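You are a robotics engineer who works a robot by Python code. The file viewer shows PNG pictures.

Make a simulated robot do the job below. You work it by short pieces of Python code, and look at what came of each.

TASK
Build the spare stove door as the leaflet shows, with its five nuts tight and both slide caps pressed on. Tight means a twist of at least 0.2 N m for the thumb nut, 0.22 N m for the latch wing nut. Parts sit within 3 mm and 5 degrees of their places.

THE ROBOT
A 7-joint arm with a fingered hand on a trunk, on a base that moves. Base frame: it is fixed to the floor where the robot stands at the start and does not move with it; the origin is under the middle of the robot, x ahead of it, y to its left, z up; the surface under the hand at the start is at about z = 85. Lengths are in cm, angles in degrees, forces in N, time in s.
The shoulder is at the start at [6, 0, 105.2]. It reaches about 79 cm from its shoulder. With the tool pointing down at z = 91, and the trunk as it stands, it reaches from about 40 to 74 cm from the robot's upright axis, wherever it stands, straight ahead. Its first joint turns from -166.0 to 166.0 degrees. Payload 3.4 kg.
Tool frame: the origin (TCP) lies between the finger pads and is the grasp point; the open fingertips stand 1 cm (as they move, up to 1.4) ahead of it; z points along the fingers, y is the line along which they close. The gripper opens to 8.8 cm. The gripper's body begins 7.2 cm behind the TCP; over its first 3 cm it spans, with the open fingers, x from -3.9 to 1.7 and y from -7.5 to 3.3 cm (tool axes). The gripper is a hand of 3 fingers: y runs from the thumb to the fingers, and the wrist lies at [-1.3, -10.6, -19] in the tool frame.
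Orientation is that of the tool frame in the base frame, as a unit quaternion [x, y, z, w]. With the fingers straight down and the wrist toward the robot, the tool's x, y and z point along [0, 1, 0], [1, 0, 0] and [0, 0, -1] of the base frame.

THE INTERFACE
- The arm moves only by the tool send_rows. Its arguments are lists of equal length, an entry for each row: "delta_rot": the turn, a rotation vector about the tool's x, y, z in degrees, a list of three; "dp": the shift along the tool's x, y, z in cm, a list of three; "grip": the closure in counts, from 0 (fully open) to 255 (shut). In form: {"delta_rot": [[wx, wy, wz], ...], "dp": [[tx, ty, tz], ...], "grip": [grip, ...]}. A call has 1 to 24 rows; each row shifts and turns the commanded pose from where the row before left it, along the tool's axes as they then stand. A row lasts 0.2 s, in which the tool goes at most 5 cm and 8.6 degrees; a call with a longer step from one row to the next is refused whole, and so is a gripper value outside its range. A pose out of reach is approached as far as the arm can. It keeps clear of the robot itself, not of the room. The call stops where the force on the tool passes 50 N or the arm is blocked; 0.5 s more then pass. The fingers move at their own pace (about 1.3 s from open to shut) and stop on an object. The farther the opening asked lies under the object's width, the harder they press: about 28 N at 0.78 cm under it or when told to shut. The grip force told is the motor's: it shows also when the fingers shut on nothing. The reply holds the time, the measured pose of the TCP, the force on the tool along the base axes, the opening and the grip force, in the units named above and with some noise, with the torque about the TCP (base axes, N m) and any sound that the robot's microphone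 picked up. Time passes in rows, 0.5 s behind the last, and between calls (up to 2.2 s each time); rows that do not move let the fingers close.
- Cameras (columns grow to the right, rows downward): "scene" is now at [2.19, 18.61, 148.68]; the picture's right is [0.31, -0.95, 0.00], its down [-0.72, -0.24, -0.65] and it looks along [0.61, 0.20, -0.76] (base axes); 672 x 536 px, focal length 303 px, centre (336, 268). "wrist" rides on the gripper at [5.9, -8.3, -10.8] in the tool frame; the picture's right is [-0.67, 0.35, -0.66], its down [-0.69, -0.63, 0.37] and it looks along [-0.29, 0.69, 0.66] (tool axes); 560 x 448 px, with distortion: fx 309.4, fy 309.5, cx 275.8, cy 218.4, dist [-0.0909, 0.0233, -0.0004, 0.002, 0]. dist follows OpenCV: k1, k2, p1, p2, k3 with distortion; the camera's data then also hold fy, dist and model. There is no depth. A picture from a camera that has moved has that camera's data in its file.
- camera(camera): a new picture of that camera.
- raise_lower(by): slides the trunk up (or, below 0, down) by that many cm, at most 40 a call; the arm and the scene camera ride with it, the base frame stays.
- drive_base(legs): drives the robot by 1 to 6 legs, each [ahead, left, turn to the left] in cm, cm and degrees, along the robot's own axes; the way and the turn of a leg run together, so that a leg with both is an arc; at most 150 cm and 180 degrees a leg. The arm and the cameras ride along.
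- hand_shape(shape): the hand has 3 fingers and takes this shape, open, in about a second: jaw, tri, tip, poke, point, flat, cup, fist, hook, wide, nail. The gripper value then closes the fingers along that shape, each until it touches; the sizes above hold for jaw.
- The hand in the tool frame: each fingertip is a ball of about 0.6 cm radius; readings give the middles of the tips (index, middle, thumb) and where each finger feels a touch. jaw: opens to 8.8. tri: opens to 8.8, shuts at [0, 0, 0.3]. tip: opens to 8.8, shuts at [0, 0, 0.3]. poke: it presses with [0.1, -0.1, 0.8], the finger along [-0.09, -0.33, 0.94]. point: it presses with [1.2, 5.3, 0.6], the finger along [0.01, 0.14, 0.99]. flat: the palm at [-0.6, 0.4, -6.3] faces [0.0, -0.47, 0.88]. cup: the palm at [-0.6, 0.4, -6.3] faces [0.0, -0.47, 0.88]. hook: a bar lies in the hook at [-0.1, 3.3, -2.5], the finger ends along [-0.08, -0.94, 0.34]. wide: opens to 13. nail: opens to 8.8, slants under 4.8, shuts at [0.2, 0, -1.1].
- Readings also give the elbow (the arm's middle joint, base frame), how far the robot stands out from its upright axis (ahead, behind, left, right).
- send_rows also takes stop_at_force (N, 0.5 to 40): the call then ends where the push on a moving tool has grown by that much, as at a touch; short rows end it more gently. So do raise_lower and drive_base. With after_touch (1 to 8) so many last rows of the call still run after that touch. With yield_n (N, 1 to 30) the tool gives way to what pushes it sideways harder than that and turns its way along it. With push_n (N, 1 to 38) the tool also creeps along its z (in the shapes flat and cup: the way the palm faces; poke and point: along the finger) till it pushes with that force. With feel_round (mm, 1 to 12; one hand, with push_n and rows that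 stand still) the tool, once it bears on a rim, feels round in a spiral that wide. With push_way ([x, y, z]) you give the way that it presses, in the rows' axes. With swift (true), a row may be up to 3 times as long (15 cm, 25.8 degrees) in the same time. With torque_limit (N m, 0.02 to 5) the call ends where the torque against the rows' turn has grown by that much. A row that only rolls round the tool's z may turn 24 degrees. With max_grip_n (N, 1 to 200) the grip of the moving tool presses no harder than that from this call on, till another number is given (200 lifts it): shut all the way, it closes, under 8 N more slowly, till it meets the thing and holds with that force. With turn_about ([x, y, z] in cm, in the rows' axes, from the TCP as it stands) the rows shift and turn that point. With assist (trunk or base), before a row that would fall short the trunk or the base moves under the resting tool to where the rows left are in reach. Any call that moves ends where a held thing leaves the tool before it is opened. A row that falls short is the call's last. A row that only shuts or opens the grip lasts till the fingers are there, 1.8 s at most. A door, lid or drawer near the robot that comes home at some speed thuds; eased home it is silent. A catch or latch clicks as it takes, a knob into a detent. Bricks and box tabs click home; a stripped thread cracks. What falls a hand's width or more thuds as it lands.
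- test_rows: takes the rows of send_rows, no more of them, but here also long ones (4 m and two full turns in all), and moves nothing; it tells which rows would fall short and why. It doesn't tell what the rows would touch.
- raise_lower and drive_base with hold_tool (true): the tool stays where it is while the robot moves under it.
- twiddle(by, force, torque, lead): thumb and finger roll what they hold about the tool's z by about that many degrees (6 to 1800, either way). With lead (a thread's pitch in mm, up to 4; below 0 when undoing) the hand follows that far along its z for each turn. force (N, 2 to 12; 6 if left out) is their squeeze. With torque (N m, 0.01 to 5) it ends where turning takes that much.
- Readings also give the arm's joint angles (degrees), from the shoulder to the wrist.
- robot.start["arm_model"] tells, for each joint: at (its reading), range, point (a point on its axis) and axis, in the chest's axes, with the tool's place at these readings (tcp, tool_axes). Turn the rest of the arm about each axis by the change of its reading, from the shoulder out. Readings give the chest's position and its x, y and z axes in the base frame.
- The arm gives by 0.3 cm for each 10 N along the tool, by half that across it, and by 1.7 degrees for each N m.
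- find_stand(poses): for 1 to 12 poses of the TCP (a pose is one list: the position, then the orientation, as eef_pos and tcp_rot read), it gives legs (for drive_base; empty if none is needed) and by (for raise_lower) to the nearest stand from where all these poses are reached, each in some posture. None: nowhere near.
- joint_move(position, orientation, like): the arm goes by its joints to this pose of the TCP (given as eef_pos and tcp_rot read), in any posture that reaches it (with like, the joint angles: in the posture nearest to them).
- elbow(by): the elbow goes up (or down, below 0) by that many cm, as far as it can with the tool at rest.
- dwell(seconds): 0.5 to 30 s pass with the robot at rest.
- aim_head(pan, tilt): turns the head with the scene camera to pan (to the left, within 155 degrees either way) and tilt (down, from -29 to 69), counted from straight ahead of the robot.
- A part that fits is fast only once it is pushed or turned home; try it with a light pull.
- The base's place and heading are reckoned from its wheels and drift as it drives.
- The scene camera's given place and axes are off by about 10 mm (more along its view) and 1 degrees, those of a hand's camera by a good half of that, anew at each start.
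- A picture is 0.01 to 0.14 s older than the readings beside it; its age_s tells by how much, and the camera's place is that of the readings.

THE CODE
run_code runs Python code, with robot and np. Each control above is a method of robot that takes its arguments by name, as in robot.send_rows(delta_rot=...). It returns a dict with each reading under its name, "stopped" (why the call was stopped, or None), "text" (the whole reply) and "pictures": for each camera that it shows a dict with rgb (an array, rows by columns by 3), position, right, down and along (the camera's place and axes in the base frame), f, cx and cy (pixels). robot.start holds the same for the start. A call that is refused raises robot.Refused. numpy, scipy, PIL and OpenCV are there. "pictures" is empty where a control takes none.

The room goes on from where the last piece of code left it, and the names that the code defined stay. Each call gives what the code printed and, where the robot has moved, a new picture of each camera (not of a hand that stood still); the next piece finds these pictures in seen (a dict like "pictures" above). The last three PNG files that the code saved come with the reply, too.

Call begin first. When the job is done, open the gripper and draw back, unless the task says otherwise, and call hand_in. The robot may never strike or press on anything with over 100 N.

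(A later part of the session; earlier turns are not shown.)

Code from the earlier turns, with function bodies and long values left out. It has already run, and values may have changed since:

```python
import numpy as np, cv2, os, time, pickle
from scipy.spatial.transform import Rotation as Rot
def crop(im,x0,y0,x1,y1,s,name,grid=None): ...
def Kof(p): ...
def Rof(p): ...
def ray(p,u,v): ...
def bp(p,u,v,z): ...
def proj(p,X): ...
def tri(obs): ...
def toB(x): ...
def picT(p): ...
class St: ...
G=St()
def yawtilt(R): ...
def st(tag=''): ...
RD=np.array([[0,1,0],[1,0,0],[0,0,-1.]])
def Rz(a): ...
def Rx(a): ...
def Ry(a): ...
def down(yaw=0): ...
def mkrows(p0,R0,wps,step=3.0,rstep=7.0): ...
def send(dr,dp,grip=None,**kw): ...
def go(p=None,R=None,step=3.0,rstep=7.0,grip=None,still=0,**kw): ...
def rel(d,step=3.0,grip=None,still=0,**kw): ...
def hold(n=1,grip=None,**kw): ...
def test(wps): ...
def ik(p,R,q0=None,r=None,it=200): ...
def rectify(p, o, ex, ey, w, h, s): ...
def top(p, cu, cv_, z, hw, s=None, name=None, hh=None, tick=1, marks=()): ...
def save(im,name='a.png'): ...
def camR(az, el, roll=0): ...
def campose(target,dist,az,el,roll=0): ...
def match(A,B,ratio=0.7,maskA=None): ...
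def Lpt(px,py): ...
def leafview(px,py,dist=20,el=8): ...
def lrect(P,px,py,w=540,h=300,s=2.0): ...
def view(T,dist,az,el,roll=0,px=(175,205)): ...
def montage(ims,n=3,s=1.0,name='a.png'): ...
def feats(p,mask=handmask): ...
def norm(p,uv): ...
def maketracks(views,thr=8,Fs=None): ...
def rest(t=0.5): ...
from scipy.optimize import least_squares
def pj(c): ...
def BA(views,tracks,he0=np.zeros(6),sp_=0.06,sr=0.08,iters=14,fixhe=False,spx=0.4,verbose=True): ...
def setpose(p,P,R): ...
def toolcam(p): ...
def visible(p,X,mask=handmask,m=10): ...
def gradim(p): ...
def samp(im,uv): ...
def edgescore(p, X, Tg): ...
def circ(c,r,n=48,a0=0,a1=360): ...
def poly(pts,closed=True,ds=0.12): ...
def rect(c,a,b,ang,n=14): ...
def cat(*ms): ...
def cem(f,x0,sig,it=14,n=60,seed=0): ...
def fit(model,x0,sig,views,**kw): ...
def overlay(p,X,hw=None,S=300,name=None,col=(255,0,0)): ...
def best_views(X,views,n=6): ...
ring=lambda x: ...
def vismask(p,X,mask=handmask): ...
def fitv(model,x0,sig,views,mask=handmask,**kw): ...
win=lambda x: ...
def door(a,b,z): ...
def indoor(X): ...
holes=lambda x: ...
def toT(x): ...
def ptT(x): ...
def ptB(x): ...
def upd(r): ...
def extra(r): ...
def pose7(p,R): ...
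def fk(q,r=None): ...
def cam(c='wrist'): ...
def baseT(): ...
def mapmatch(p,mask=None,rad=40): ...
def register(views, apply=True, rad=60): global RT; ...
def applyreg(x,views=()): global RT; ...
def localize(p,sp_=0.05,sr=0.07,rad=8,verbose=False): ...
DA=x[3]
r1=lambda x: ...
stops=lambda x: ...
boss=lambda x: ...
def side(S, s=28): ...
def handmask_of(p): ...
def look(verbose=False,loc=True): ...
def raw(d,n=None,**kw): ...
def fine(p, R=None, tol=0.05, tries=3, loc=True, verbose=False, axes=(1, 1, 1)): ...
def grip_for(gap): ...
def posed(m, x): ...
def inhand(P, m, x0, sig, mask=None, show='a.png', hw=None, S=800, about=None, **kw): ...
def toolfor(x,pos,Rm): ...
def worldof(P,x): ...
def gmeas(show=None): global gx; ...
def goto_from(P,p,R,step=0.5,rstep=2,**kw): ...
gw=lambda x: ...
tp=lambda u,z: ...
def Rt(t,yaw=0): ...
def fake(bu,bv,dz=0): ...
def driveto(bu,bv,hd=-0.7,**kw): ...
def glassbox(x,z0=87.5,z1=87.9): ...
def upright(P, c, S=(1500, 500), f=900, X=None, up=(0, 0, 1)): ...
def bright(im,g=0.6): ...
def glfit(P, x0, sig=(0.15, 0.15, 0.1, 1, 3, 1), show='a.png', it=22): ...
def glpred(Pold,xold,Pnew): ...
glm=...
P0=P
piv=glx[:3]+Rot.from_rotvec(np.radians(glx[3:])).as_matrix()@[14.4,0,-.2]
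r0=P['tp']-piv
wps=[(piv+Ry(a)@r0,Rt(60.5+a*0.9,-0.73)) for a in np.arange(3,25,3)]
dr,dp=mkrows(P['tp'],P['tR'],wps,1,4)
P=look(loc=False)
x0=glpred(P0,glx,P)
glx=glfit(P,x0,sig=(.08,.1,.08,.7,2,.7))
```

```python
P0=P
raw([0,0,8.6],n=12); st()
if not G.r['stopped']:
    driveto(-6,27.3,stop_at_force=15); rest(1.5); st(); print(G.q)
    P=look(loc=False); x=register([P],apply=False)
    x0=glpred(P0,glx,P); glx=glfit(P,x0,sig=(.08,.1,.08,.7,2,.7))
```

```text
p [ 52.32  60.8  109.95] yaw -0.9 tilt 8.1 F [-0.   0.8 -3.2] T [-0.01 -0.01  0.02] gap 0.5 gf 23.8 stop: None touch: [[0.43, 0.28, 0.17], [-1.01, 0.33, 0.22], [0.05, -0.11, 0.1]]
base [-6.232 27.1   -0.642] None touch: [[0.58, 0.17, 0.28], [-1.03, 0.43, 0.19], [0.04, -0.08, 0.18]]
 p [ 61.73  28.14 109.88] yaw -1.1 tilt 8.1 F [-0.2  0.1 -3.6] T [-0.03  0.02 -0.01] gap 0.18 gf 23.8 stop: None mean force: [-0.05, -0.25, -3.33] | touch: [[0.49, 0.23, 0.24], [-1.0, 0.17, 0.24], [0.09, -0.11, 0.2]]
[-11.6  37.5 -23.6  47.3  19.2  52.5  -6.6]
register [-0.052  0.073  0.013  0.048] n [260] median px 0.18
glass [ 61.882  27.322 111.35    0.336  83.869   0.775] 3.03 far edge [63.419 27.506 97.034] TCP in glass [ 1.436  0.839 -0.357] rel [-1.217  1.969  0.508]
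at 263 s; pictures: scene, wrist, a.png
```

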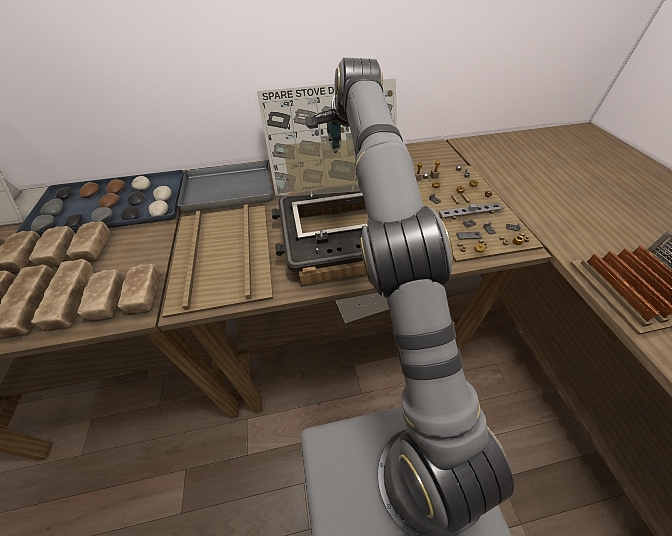

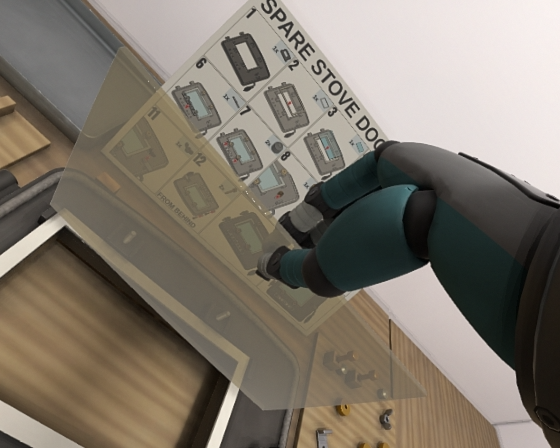

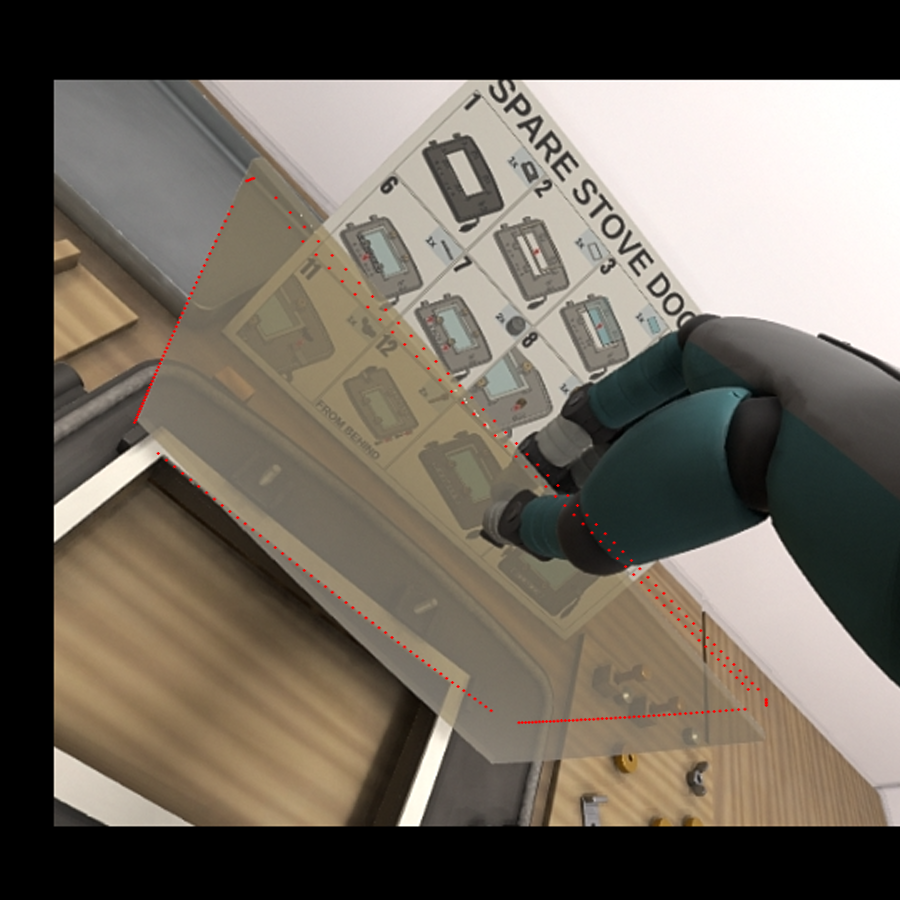

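```python
def glcorners(P,uvs,x0):
    M=np.array([[0,11.7,0.0],[14.4,11.7,-.2],[14.4,-11.7,-.2],[0,-11.7,0]])
    ok=[i for i,u in enumerate(uvs) if u is not None]
    f=lambda x:(proj(P,posed((M[ok],M[ok]),x)[0])-[uvs[i] for i in ok]).ravel()
    r=least_squares(f,x0);print('corner fit',r.x,r.fun);return r.x
x0=glcorners(P,[(121,46),(52,203),(262,409),(427,397)],glx)
glx=glfit(P,x0,sig=(.05,.05,.05,.4,.6,.4)); print(G.tips)
```

```text
corner fit [ 61.564  28.165 111.293   5.329  85.265  -6.79 ] [ 0.083 -0.072 -0.269 -0.252  1.041  0.296 -0.625  0.086]
glass [ 61.722  28.109 111.261   5.06   86.475  -6.296] 4.36 far edge [62.559 27.857 96.888] TCP in glass [ 1.36   0.076 -0.136] rel [ 6.237  4.663 -1.555]
[[ 0.52  0.63  0.34]
 [-1.04  0.48  0.12]
 [ 0.13 -0.5   0.26]]
at 263 s; pictures: a.png
```

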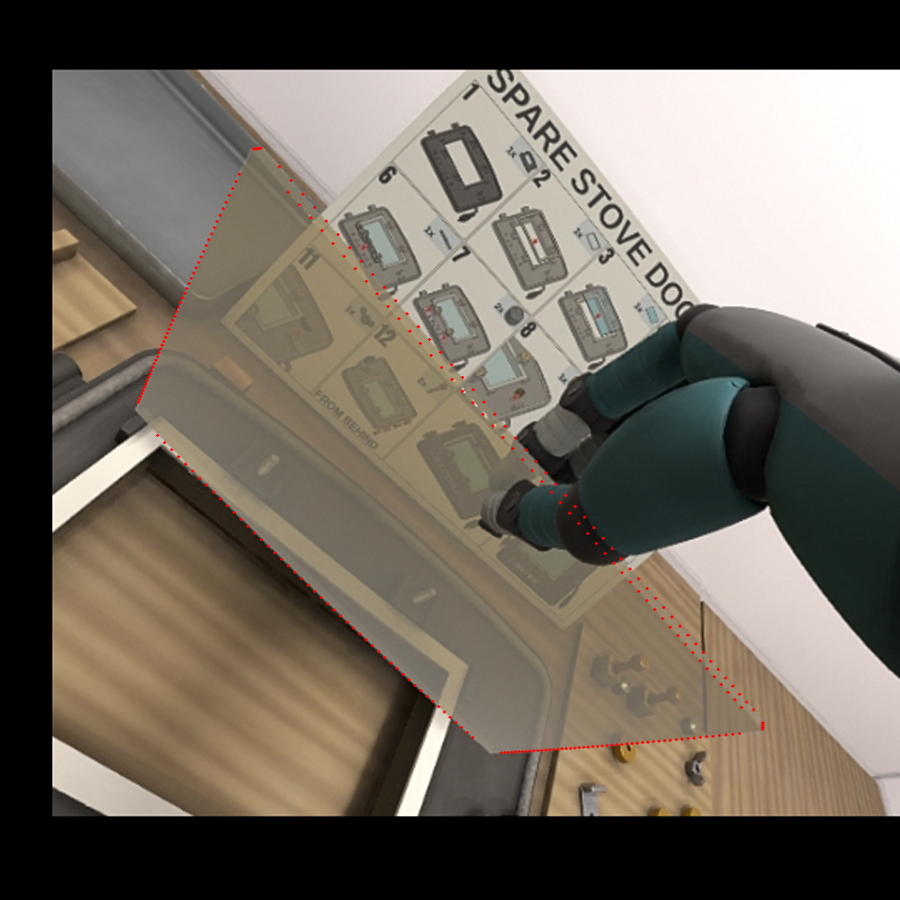

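```python
def glstate(x):
    R=Rot.from_rotvec(np.radians(x[3:])).as_matrix(); c=[indoor(x[:3]+R@v) for v in([14.4,11.7,-.2],[14.4,-11.7,-.2],[0,11.7,-.2],[0,-11.7,-.2])]
    print('  corners FL FR NL NR',np.round(c,2).tolist()); return R
def glmove(P,x,Rdes,pivdes):
    R=Rot.from_rotvec(np.radians(x[3:])).as_matrix(); D=Rdes@R.T; piv=x[:3]+R@[14.4,0,-.2]
    return pivdes+D@(P['tp']-piv),D@P['tR']
glstate(glx)
p,R=glmove(P,glx,Rz(DA)@Ry(85),door(3.5,0,94)); print(p,yawtilt(R),test([(p,R)]))
P0=P; goto_from(P,p,R,step=0.5,rstep=1,stop_at_force=4); rest(1); st(); P=look(True)
glx=glfit(P,glpred(P0,glx,P),sig=(.08,.08,.05,1,1.5,1)); glstate(glx);
```

```text
corners FL FR NL NR [[4.03, 11.51, 96.76], [1.36, -11.74, 96.99], [3.19, 11.75, 111.13], [0.52, -11.5, 111.37]]
[ 62.096  28.076 106.995] (np.float64(5.493132772714132), np.float64(9.737879277102465)) every row is in reach
fingertips at the last pose, as now bent (base frame): [[47.4, 49.9, 106.8], [48.0, 48.5, 106.9], [46.6, 49.0, 106.7]]
 p [ 62.11  28.08 107.02] yaw 5.4 tilt 9.6 F [-0.2  0.8 -2.7] T [ 0.04  0.01 -0.01] gap 0.21 gf 23.8 stop: None mean force: [0.0, -0.45, -3.1] | touch: [[0.52, 0.25, 0.26], [-1.03, 0.33, 0.14], [-0.02, -0.11, 0.2]]
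localize n 215 [-0.066  0.07   0.024  0.017  0.009  0.07 ] med 0.24
glass [ 62.337  28.136 108.486  -2.405  88.116  -3.192] 2.86 far edge [62.798 27.235 94.122] TCP in glass [ 1.44   0.072 -0.32 ] rel [ 5.712  8.072 -4.74 ]
  corners FL FR NL NR [[2.9, 10.92, 93.39], [2.98, -12.43, 94.84], [2.43, 11.82, 107.75], [2.51, -11.54, 109.21]]
at 266 s; pictures: scene, wrist, a.png
```

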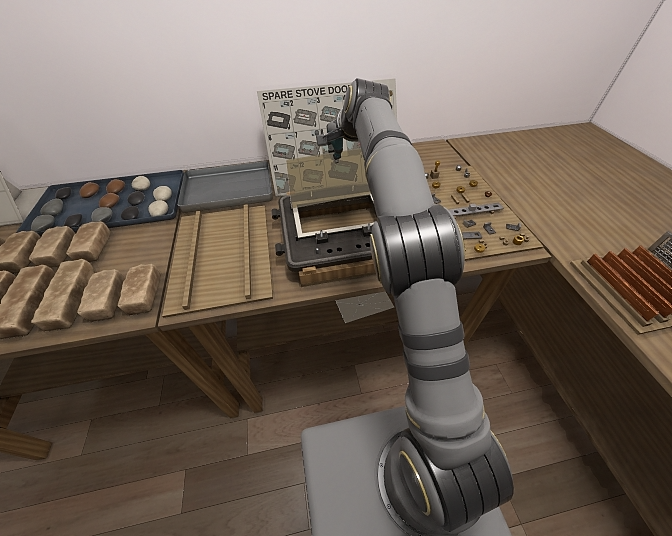

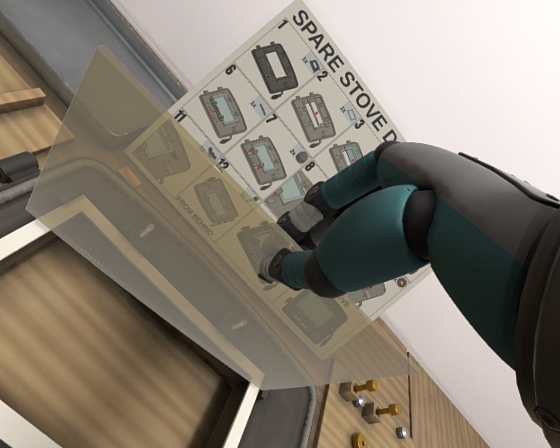

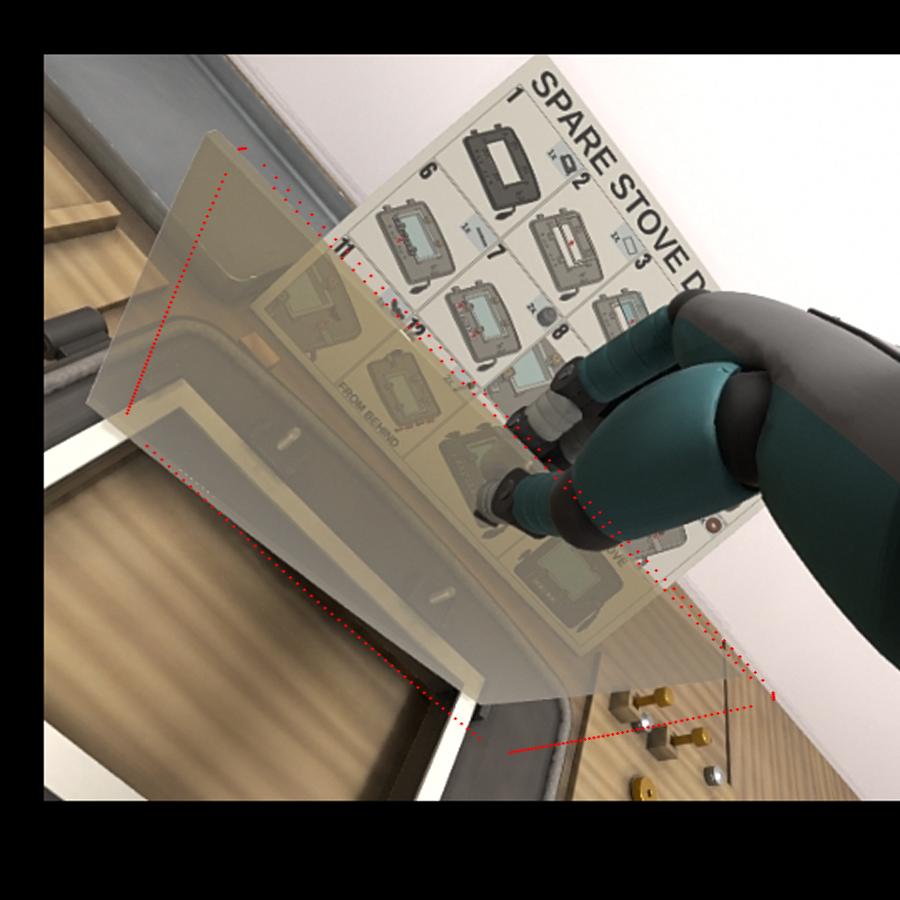

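```python
x0=glcorners(P,[(102,46),(26,209),(255,392),(421,375)],glx)
glx=glfit(P,x0,sig=(.05,.05,.05,.4,.6,.4)); glstate(glx); print(G.tips)
def glfit2(P,x0,show='a.png'):
    best=None;R0=Rot.from_rotvec(np.radians(x0[3:])).as_matrix()
    c=P['tp']
    for a in(-8,-4,0,4,8):
      for b in(-3,0,3):
        D=R0@Rx(a)@Ry(b)@R0.T
        y=np.r_[c+D@(x0[:3]-c),np.degrees(Rot.from_matrix(D@R0).as_rotvec())]
        x,s=fitv(lambda x:posed(glm,x),y,(.06,.06,.06,1,1,1),[P],it=7,n=40)
        if best is None or s>best[1]: best=(x,s)
    x=glfit(P,best[0],sig=(.04,.04,.04,.3,.4,.3),show=show,it=12); glstate(x); return x
```

```text
corner fit [ 61.926  27.85  108.394  -3.188  84.768   6.726] [ 0.313 -0.364 -1.111 -0.737  4.808  0.825 -2.983  0.636]
glass [ 62.033  27.921 108.426  -4.098  84.736   7.047] 4.72 far edge [63.287 28.477 94.091] TCP in glass [ 1.395  0.156 -0.071] rel [-1.518  4.587  1.216]
  corners FL FR NL NR [[1.78, 12.05, 94.39], [5.05, -11.12, 93.75], [0.54, 11.47, 108.73], [3.8, -11.69, 108.09]]
[[ 0.51  0.58  0.17]
 [-1.07  0.69  0.27]
 [-0.1  -0.43  0.18]]
at 266 s; pictures: a.png
```

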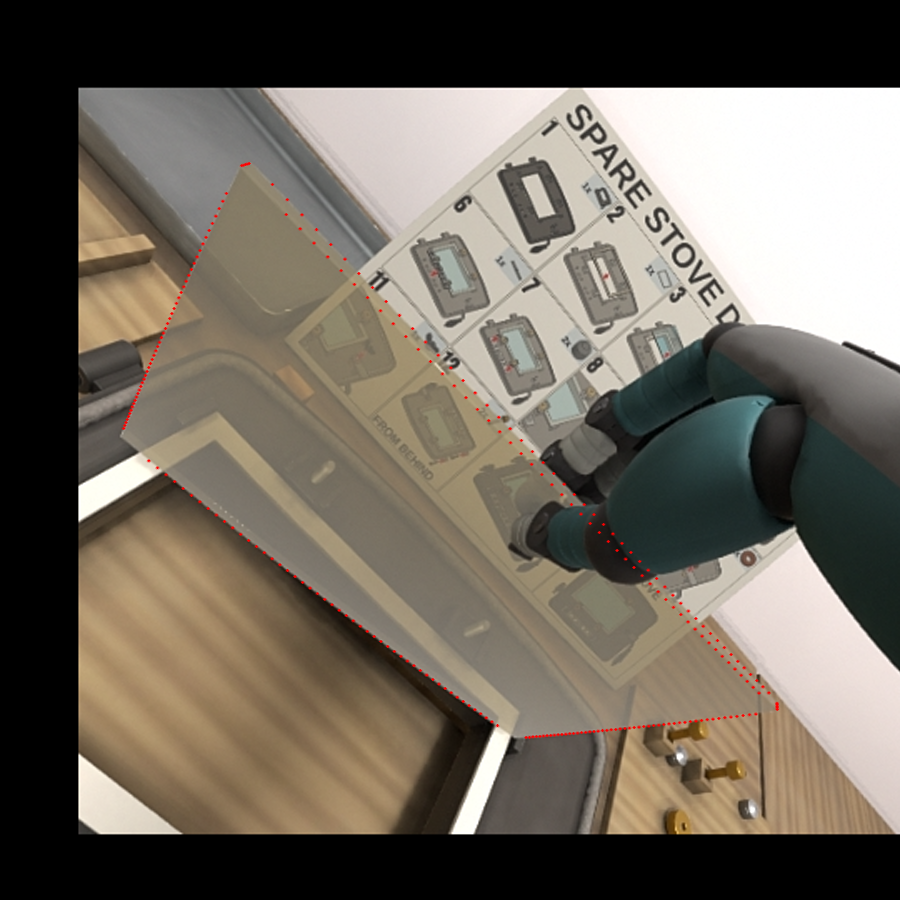

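```python
p,R=glmove(P,glx,Rz(DA)@Ry(85),door(3.3,0,93.3)); print(p,yawtilt(R))
P0=P; goto_from(P,p,R,step=0.3,rstep=0.6,stop_at_force=3); rest(1); st(); P=look(True)
glx=glfit2(P,glpred(P0,glx,P))
```

```text
[ 61.965  28.157 106.267] (np.float64(-2.250095722506109), np.float64(9.654830731893256))
 p [ 62.01  28.19 106.25] yaw -2.5 tilt 9.4 F [ 0.1 -0.7 -3.2] T [-0.02 -0.    0.03] gap 0.33 gf 23.9 stop: None mean force: [-0.3, 0.15, -3.27] | touch: [[0.45, 0.33, 0.21], [-0.93, 0.17, 0.26], [0.03, -0.03, 0.19]]
localize n 234 [-0.081  0.053 -0.031  0.034  0.076  0.048] med 0.27
glass [ 61.919  28.087 107.682   2.662  85.649  -2.35 ] 4.45 far edge [63.006 28.107 93.323] TCP in glass [ 1.393  0.096 -0.092] rel [0.842 5.004 0.985]
  corners FL FR NL NR [[3.64, 11.82, 93.37], [2.64, -11.56, 93.24], [2.55, 11.78, 107.73], [1.55, -11.6, 107.6]]
at 270 s; pictures: scene, wrist, a.png
```

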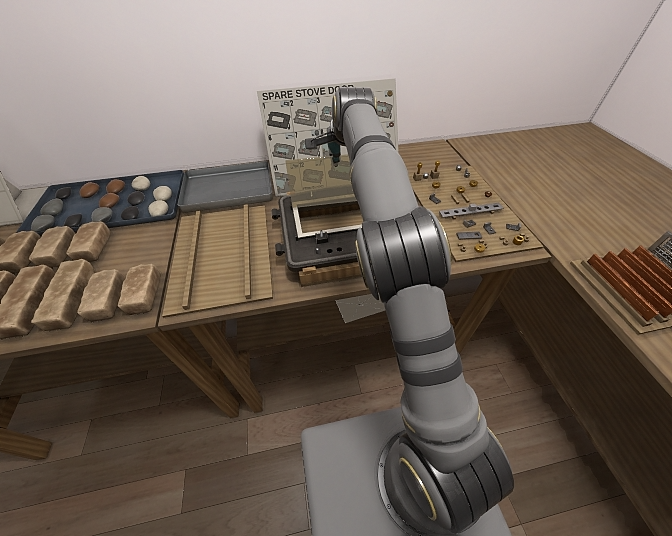

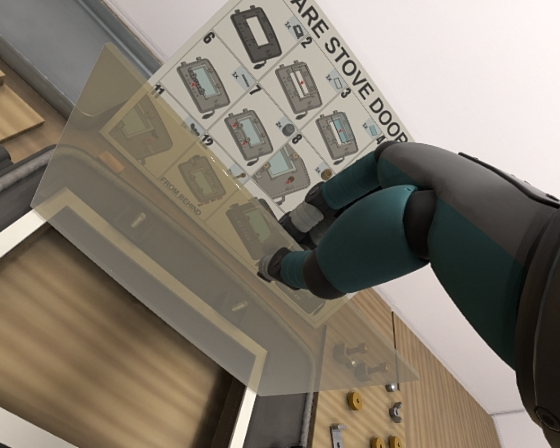

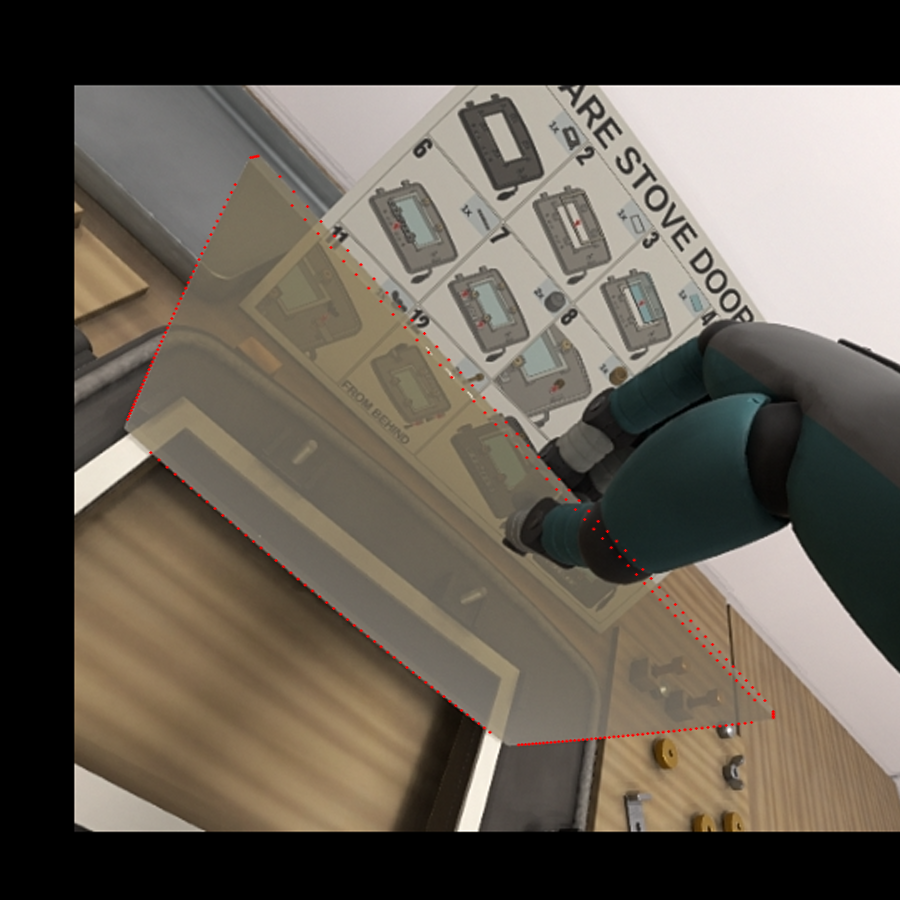

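```python
applyreg([-0.06,0.06,0])
p,R=glmove(P,glx,Rz(DA-1.0)@Ry(85.5),door(6.1,0,93.05)); print(p,yawtilt(R),ik(p,R))
P0=P; goto_from(P,p,R,step=0.3,rstep=0.6,stop_at_force=3); rest(1); st(); P=look(True)
glx=glfit2(P,glpred(P0,glx,P))
```

```text
[ 64.858  28.074 106.025] (np.float64(-0.8655039517596139), np.float64(9.558323861648336)) (array([-10.289,  44.996, -22.933,  42.883,  19.656,  47.853,  -6.449]), np.float64(0.005486674307383661))
 p [ 64.67  28.09 105.95] yaw -0.9 tilt 9.8 F [-1.2 -0.1 -3.4] T [0.   0.03 0.01] gap 0.31 gf 23.9 stop: None mean force: [-0.2, 0.04, -3.21] | touch: [[0.43, 0.33, 0.24], [-0.91, 0.28, 0.19], [0.03, -0.13, 0.24]]
localize n 252 [ 0.073  0.02   0.044 -0.01  -0.095  0.048] med 0.27
glass [ 64.927  28.041 107.345   0.12   87.459  -0.763] 4.62 far edge [65.565 27.935 92.96 ] TCP in glass [ 1.306 -0.019 -0.186] rel [-0.428  7.238  0.823]
  corners FL FR NL NR [[5.66, 11.68, 92.87], [5.74, -11.72, 93.03], [5.02, 11.78, 107.25], [5.1, -11.62, 107.42]]
at 273 s; pictures: scene, wrist, a.png
```

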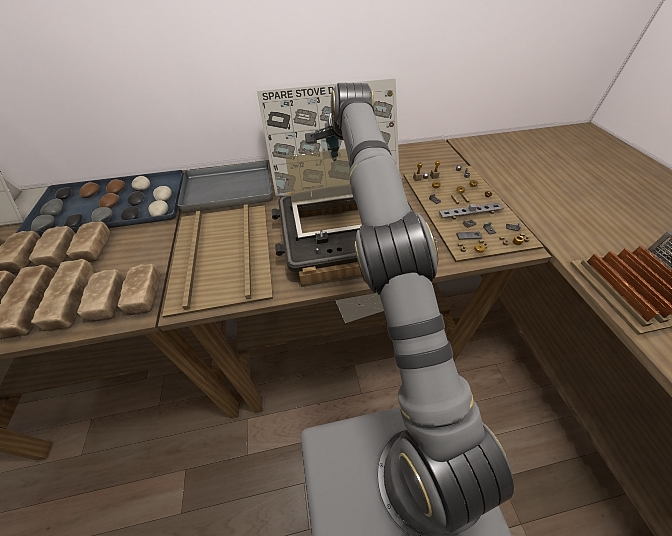

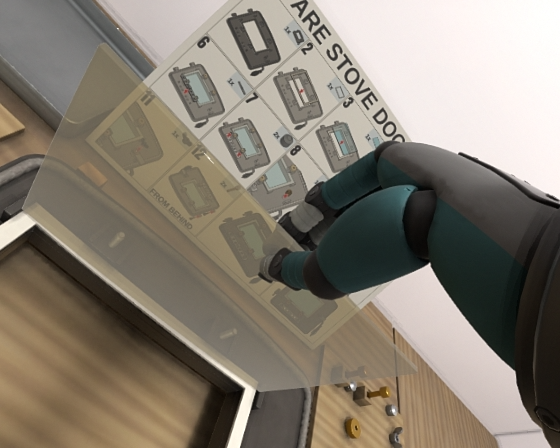

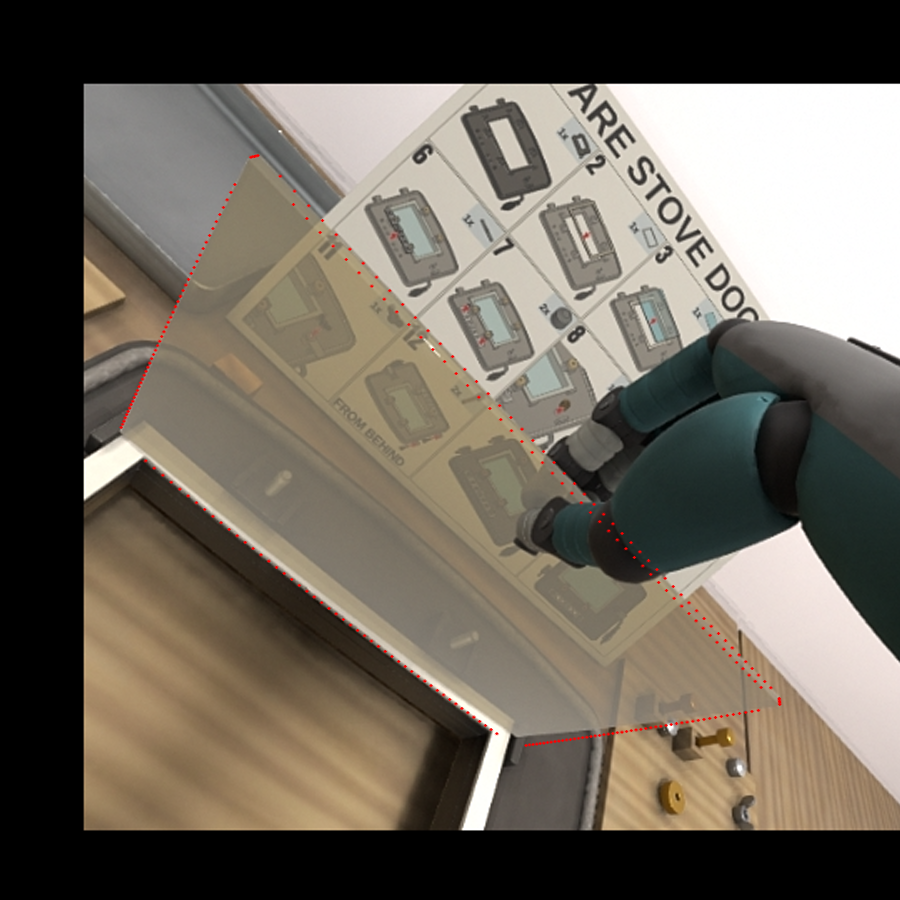

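```python
P0=P; raw([0.65,0.0,0],n=3); raw([0,0,-0.5],n=4,stop_at_force=4); rest(1); st(); P=look(True)
glx=glfit2(P,glpred(P0,glx,P))
```

```text
p [ 65.41  28.12 105.6 ] yaw -0.8 tilt 9.8 F [-0.3  0.4  0.1] T [-0.02  0.02  0.  ] gap 0.28 gf 23.8 stop: None mean force: [0.12, 0.0, -1.02] | touch: [[0.66, 0.19, 0.16], [-0.98, 0.29, 0.23], [-0.03, -0.05, 0.19]]
localize n 226 [ 0.001 -0.006 -0.005  0.024  0.009 -0.044] med 0.25
glass [ 65.566  28.33  107.196   0.46   89.46   -0.304] 4.33 far edge [65.702 28.355 92.797] TCP in glass [ 1.532 -0.241 -0.199] rel [-0.463  9.212  1.347]
  corners FL FR NL NR [[5.77, 12.1, 92.82], [5.89, -11.3, 92.77], [5.64, 12.08, 107.22], [5.75, -11.32, 107.17]]
at 277 s; pictures: scene, wrist, a.png
```

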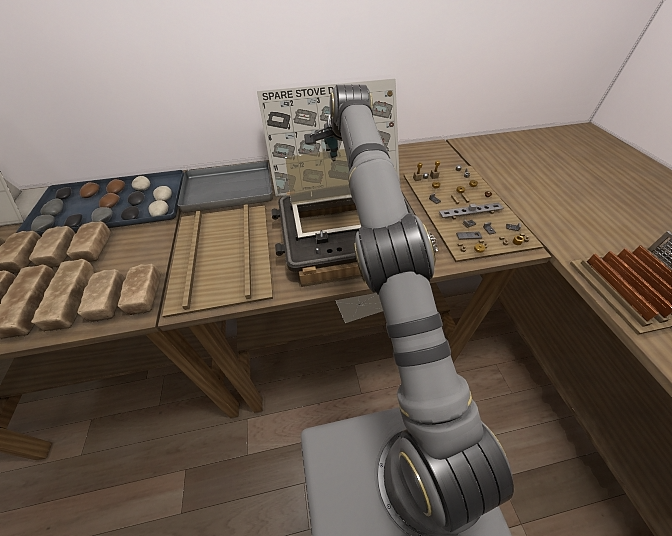

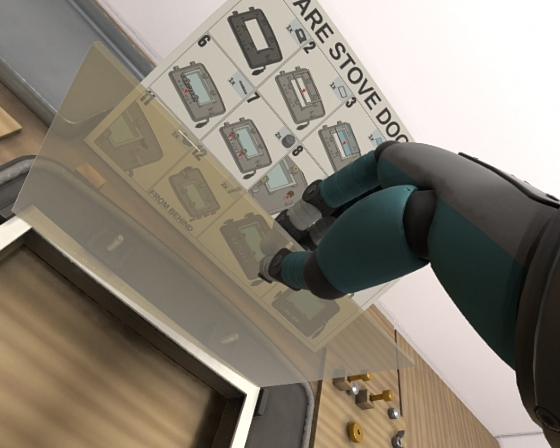

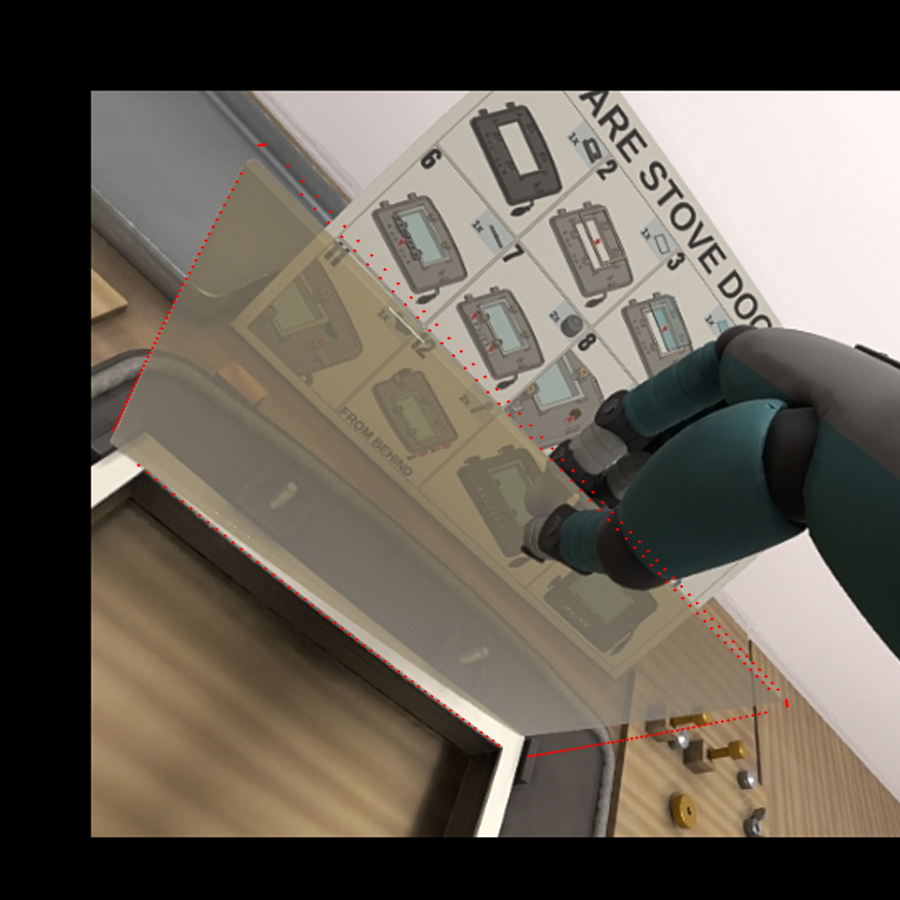

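```python
x0=glcorners(P,[(95,41),(13,210),(259,387),(415,364)],glx)
glx=glfit(P,x0,sig=(.04,.04,.04,.3,.4,.3),show=None); glstate(glx)
X=np.vstack([posed(glm,glx)[0]])
montage([crop(P,0,170,80,250,8,None,20),crop(P,220,350,300,430,8,None,20),overlay(P,X,S=640,hw=240)],3)
```

```text
corner fit [ 65.377  28.006 107.105  -1.328  86.028   2.551] [-0.025 -0.004  0.144  0.148 -0.551 -0.108  0.31  -0.057]
glass [ 65.378  27.907 107.079  -1.505  86.523   3.441] 4.30 far edge [66.235 28.243 92.709] TCP in glass [ 1.419  0.158 -0.074] rel [-3.983  6.269  2.82 ]
  corners FL FR NL NR [[5.55, 11.95, 92.93], [7.17, -11.38, 92.46], [4.7, 11.61, 107.3], [6.32, -11.73, 106.83]]
at 277 s; pictures: a.png
```

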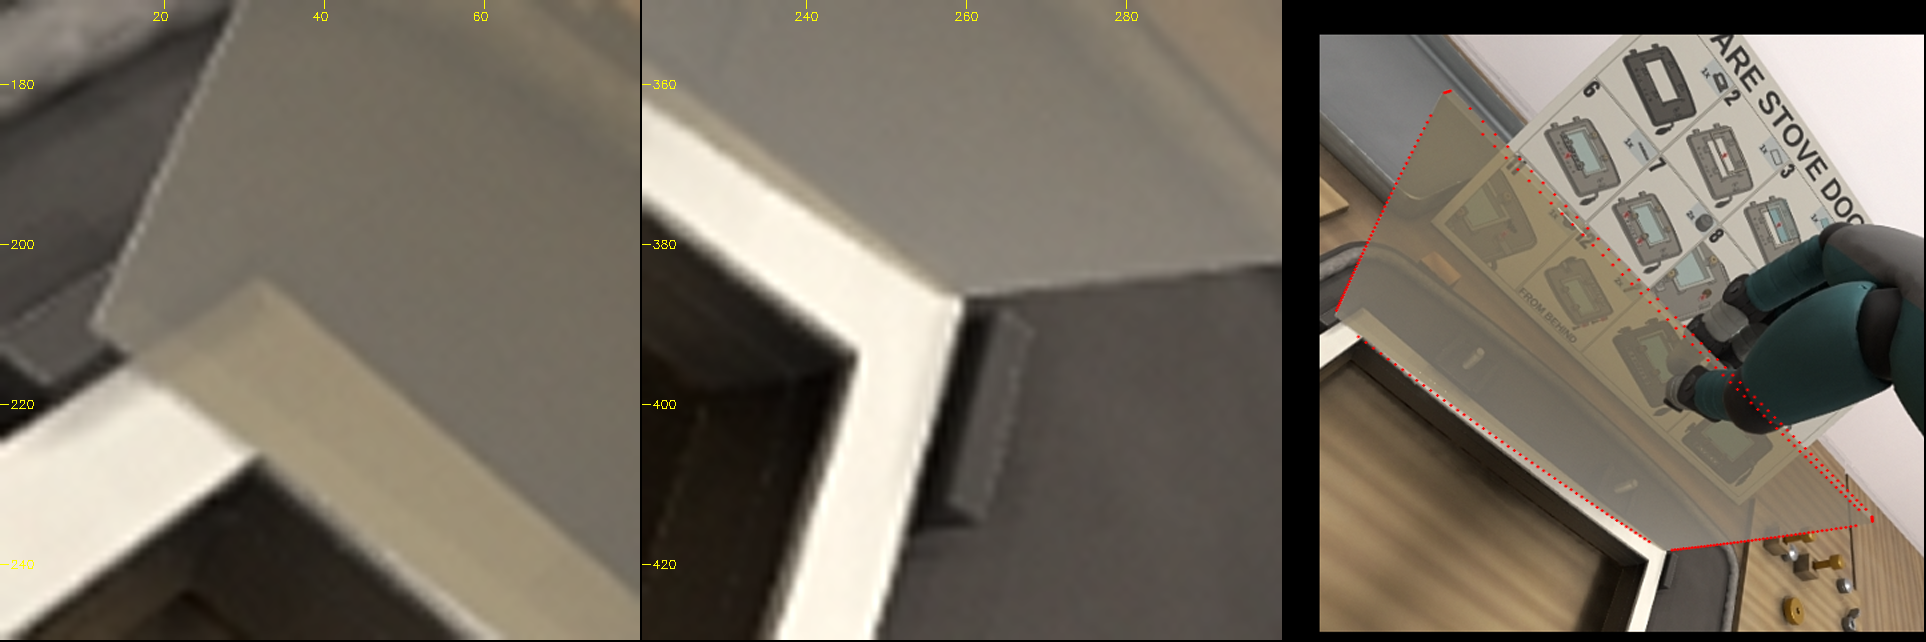

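```python
def glfit3(P,x0,show='a.png'):
    # wide multi-start about the pinch
    cand=[];R0=Rot.from_rotvec(np.radians(x0[3:])).as_matrix();c=P['tp']
    X0=posed(glm,x0)[0]; ok=vismask(P,X0,P['mask'])
    for a in np.arange(-9,9.1,1):
      for b in np.arange(-5,5.1,0.7):
        for g in np.arange(-3,3.1,0.6):
          D=R0@Rx(a)@Ry(b)@Rz(g)@R0.T
          y=np.r_[c+D@(x0[:3]-c),np.degrees(Rot.from_matrix(D@R0).as_rotvec())]
          X,T=posed(glm,y); cand.append((edgescore(P,X[ok],T[ok]).mean(),y))
    cand.sort(key=lambda t:-t[0]); best=None
    for s,y in cand[:8]:
        x,s=fitv(lambda x:posed(glm,x),y,(.05,.05,.05,.5,.5,.5),[P],it=8,n=40)
        if best is None or s>best[1]: best=(x,s)
    x=glfit(P,best[0],sig=(.03,.03,.03,.2,.3,.2),show=show,it=10); glstate(x); return x
P0=P; goto_from(P,P['tp']+[0,-0.25,0.3],Rz(-2)@P['tR'],step=0.1,rstep=0.5,stop_at_force=4); rest(1); st(); P=look(True)
glx=glfit3(P,glpred(P0,glx,P),None)
montage([crop(P,0,170,80,250,8,None,20),crop(P,220,350,300,430,8,None,20),overlay(P,posed(glm,glx)[0],S=640,hw=240)],3)
```

```text
p [ 65.43  27.92 105.78] yaw -2.7 tilt 9.6 F [-0.1 -1.  -4.7] T [0.   0.03 0.  ] gap 0.25 gf 23.8 stop: None mean force: [0.25, 0.05, -3.62] | touch: [[0.66, 0.22, 0.11], [-1.11, 0.3, 0.18], [0.18, -0.15, 0.23]]
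localize n 213 [-0.004  0.028 -0.002  0.034  0.005  0.017] med 0.25
glass [ 65.272  27.823 107.333   0.616  88.432  -0.769] 4.58 far edge [65.665 27.796 92.938] TCP in glass [1.537 0.076 0.111] rel [-1.838  7.988  1.329]
  corners FL FR NL NR [[5.83, 11.54, 92.92], [5.77, -11.86, 92.95], [5.43, 11.57, 107.31], [5.38, -11.83, 107.35]]
at 279 s; pictures: scene, wrist, a.png
```

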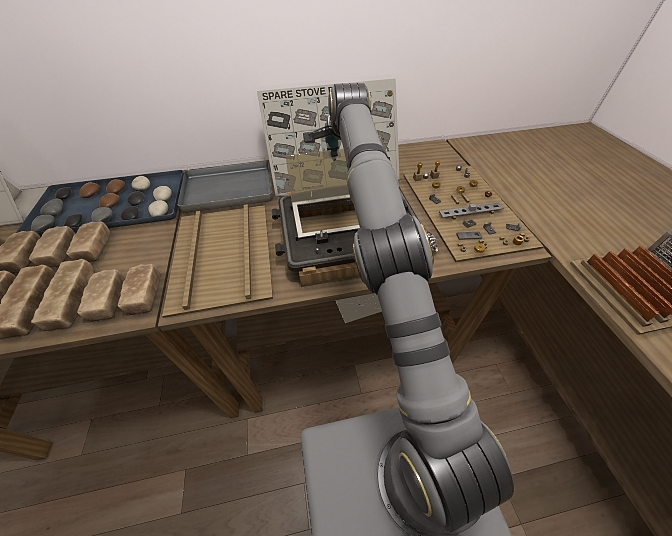

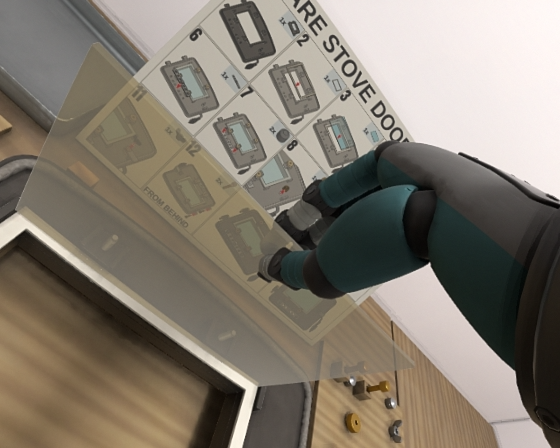

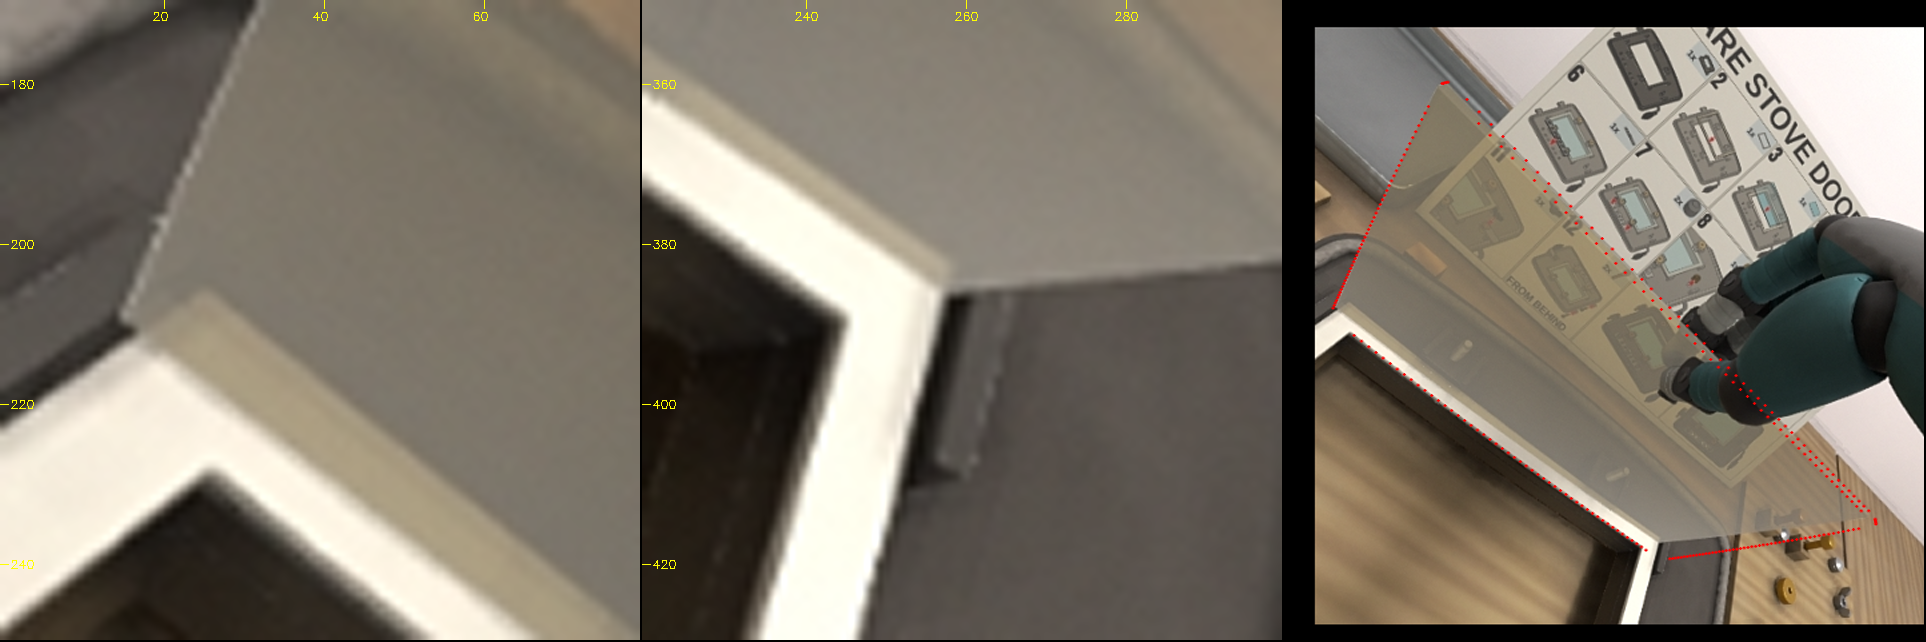

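```python
x0=glcorners(P,[(95.5,41.5),(14.8,209.2),(256.7,386),(415,365)],glx); glstate(x0)
glx=glfit(P,x0,sig=(.02,.02,.02,.15,.2,.15),show=None); glstate(glx)
montage([crop(P,70,20,130,80,8,None,10),crop(P,385,335,445,395,8,None,10),overlay(P,posed(glm,glx)[0],S=640,hw=240)],3)
```

```text
corner fit [ 65.41   27.792 107.196   0.255  85.777   1.078] [ 0.051  0.05  -0.334 -0.384  1.182  0.268 -0.633  0.093]
  corners FL FR NL NR [[6.33, 11.76, 92.99], [6.87, -11.63, 92.65], [5.27, 11.53, 107.35], [5.81, -11.86, 107.01]]
glass [ 65.462  27.819 107.16    0.139  85.999   0.979] 4.33 far edge [66.465 28.004 92.797] TCP in glass [ 1.356  0.06  -0.13 ] rel [-3.157  5.558  2.318]
  corners FL FR NL NR [[6.33, 11.75, 92.93], [6.87, -11.64, 92.64], [5.33, 11.56, 107.29], [5.87, -11.84, 107.0]]
at 279 s; pictures: a.png
```

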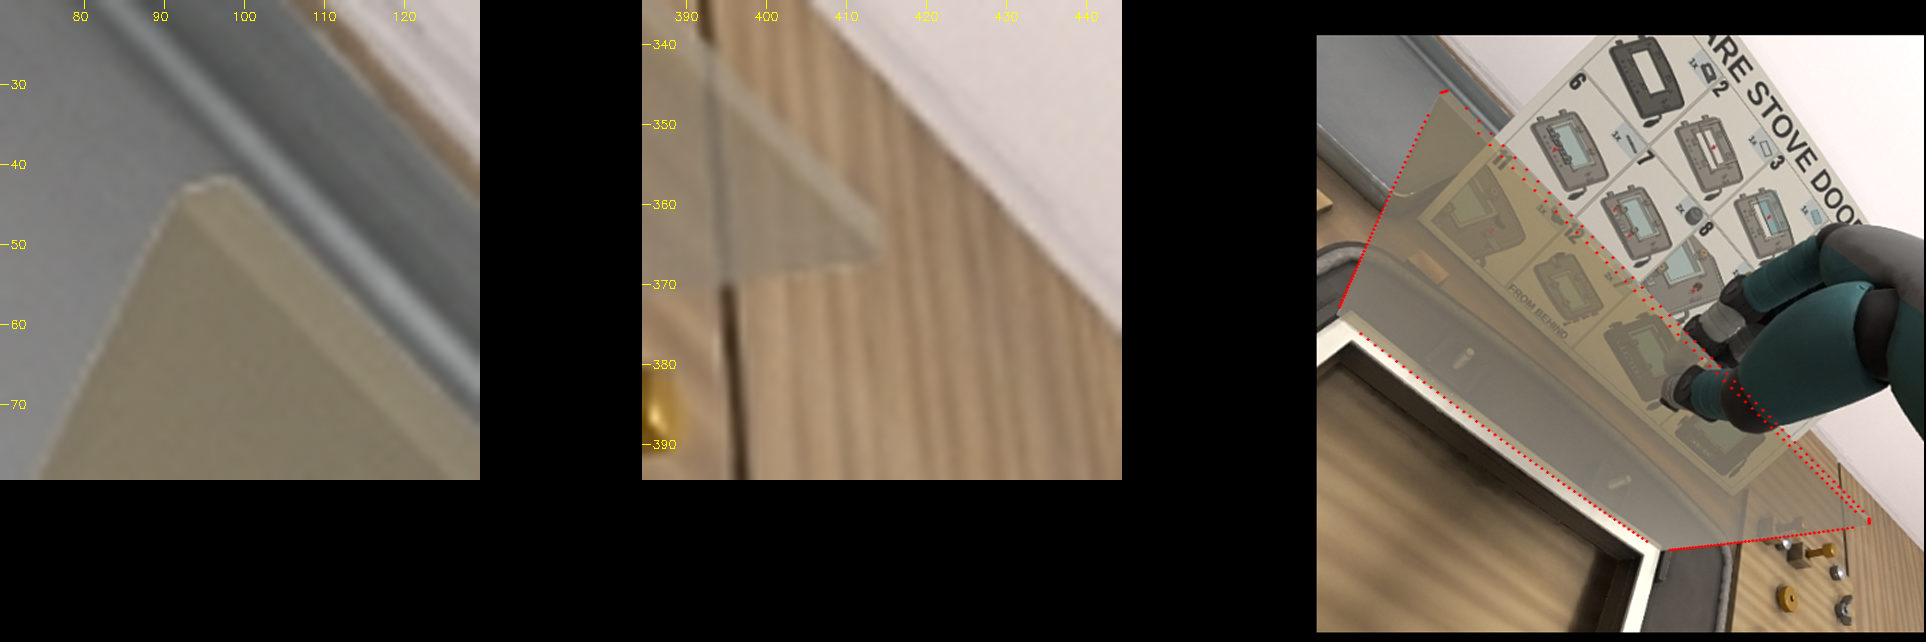

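```python
P0=P; raw([0,-0.12,-0.05],n=2); raw([0,0,-0.35],n=4,stop_at_force=5); rest(1); st(); P=look(True)
montage([crop(P,0,170,80,250,8,None,20),crop(P,220,350,300,430,8,None,20),crop(P,60,10,140,90,8,None,10),crop(P,375,325,455,405,8,None,10)],2)
```

```text
p [ 65.43  27.87 105.44] yaw -2.6 tilt 9.7 F [ 0.2  2.6 -0.9] T [-0.01  0.   -0.01] gap 0.25 gf 23.5 stop: None mean force: [-0.7, 1.78, -1.4] | touch: [[0.55, 0.17, 0.16], [-0.96, 0.34, 0.27], [0.13, -0.11, 0.19]]
localize n 210 [-0.015  0.02  -0.006  0.     0.022  0.018] med 0.28
at 281 s; pictures: scene, wrist, a.png
```

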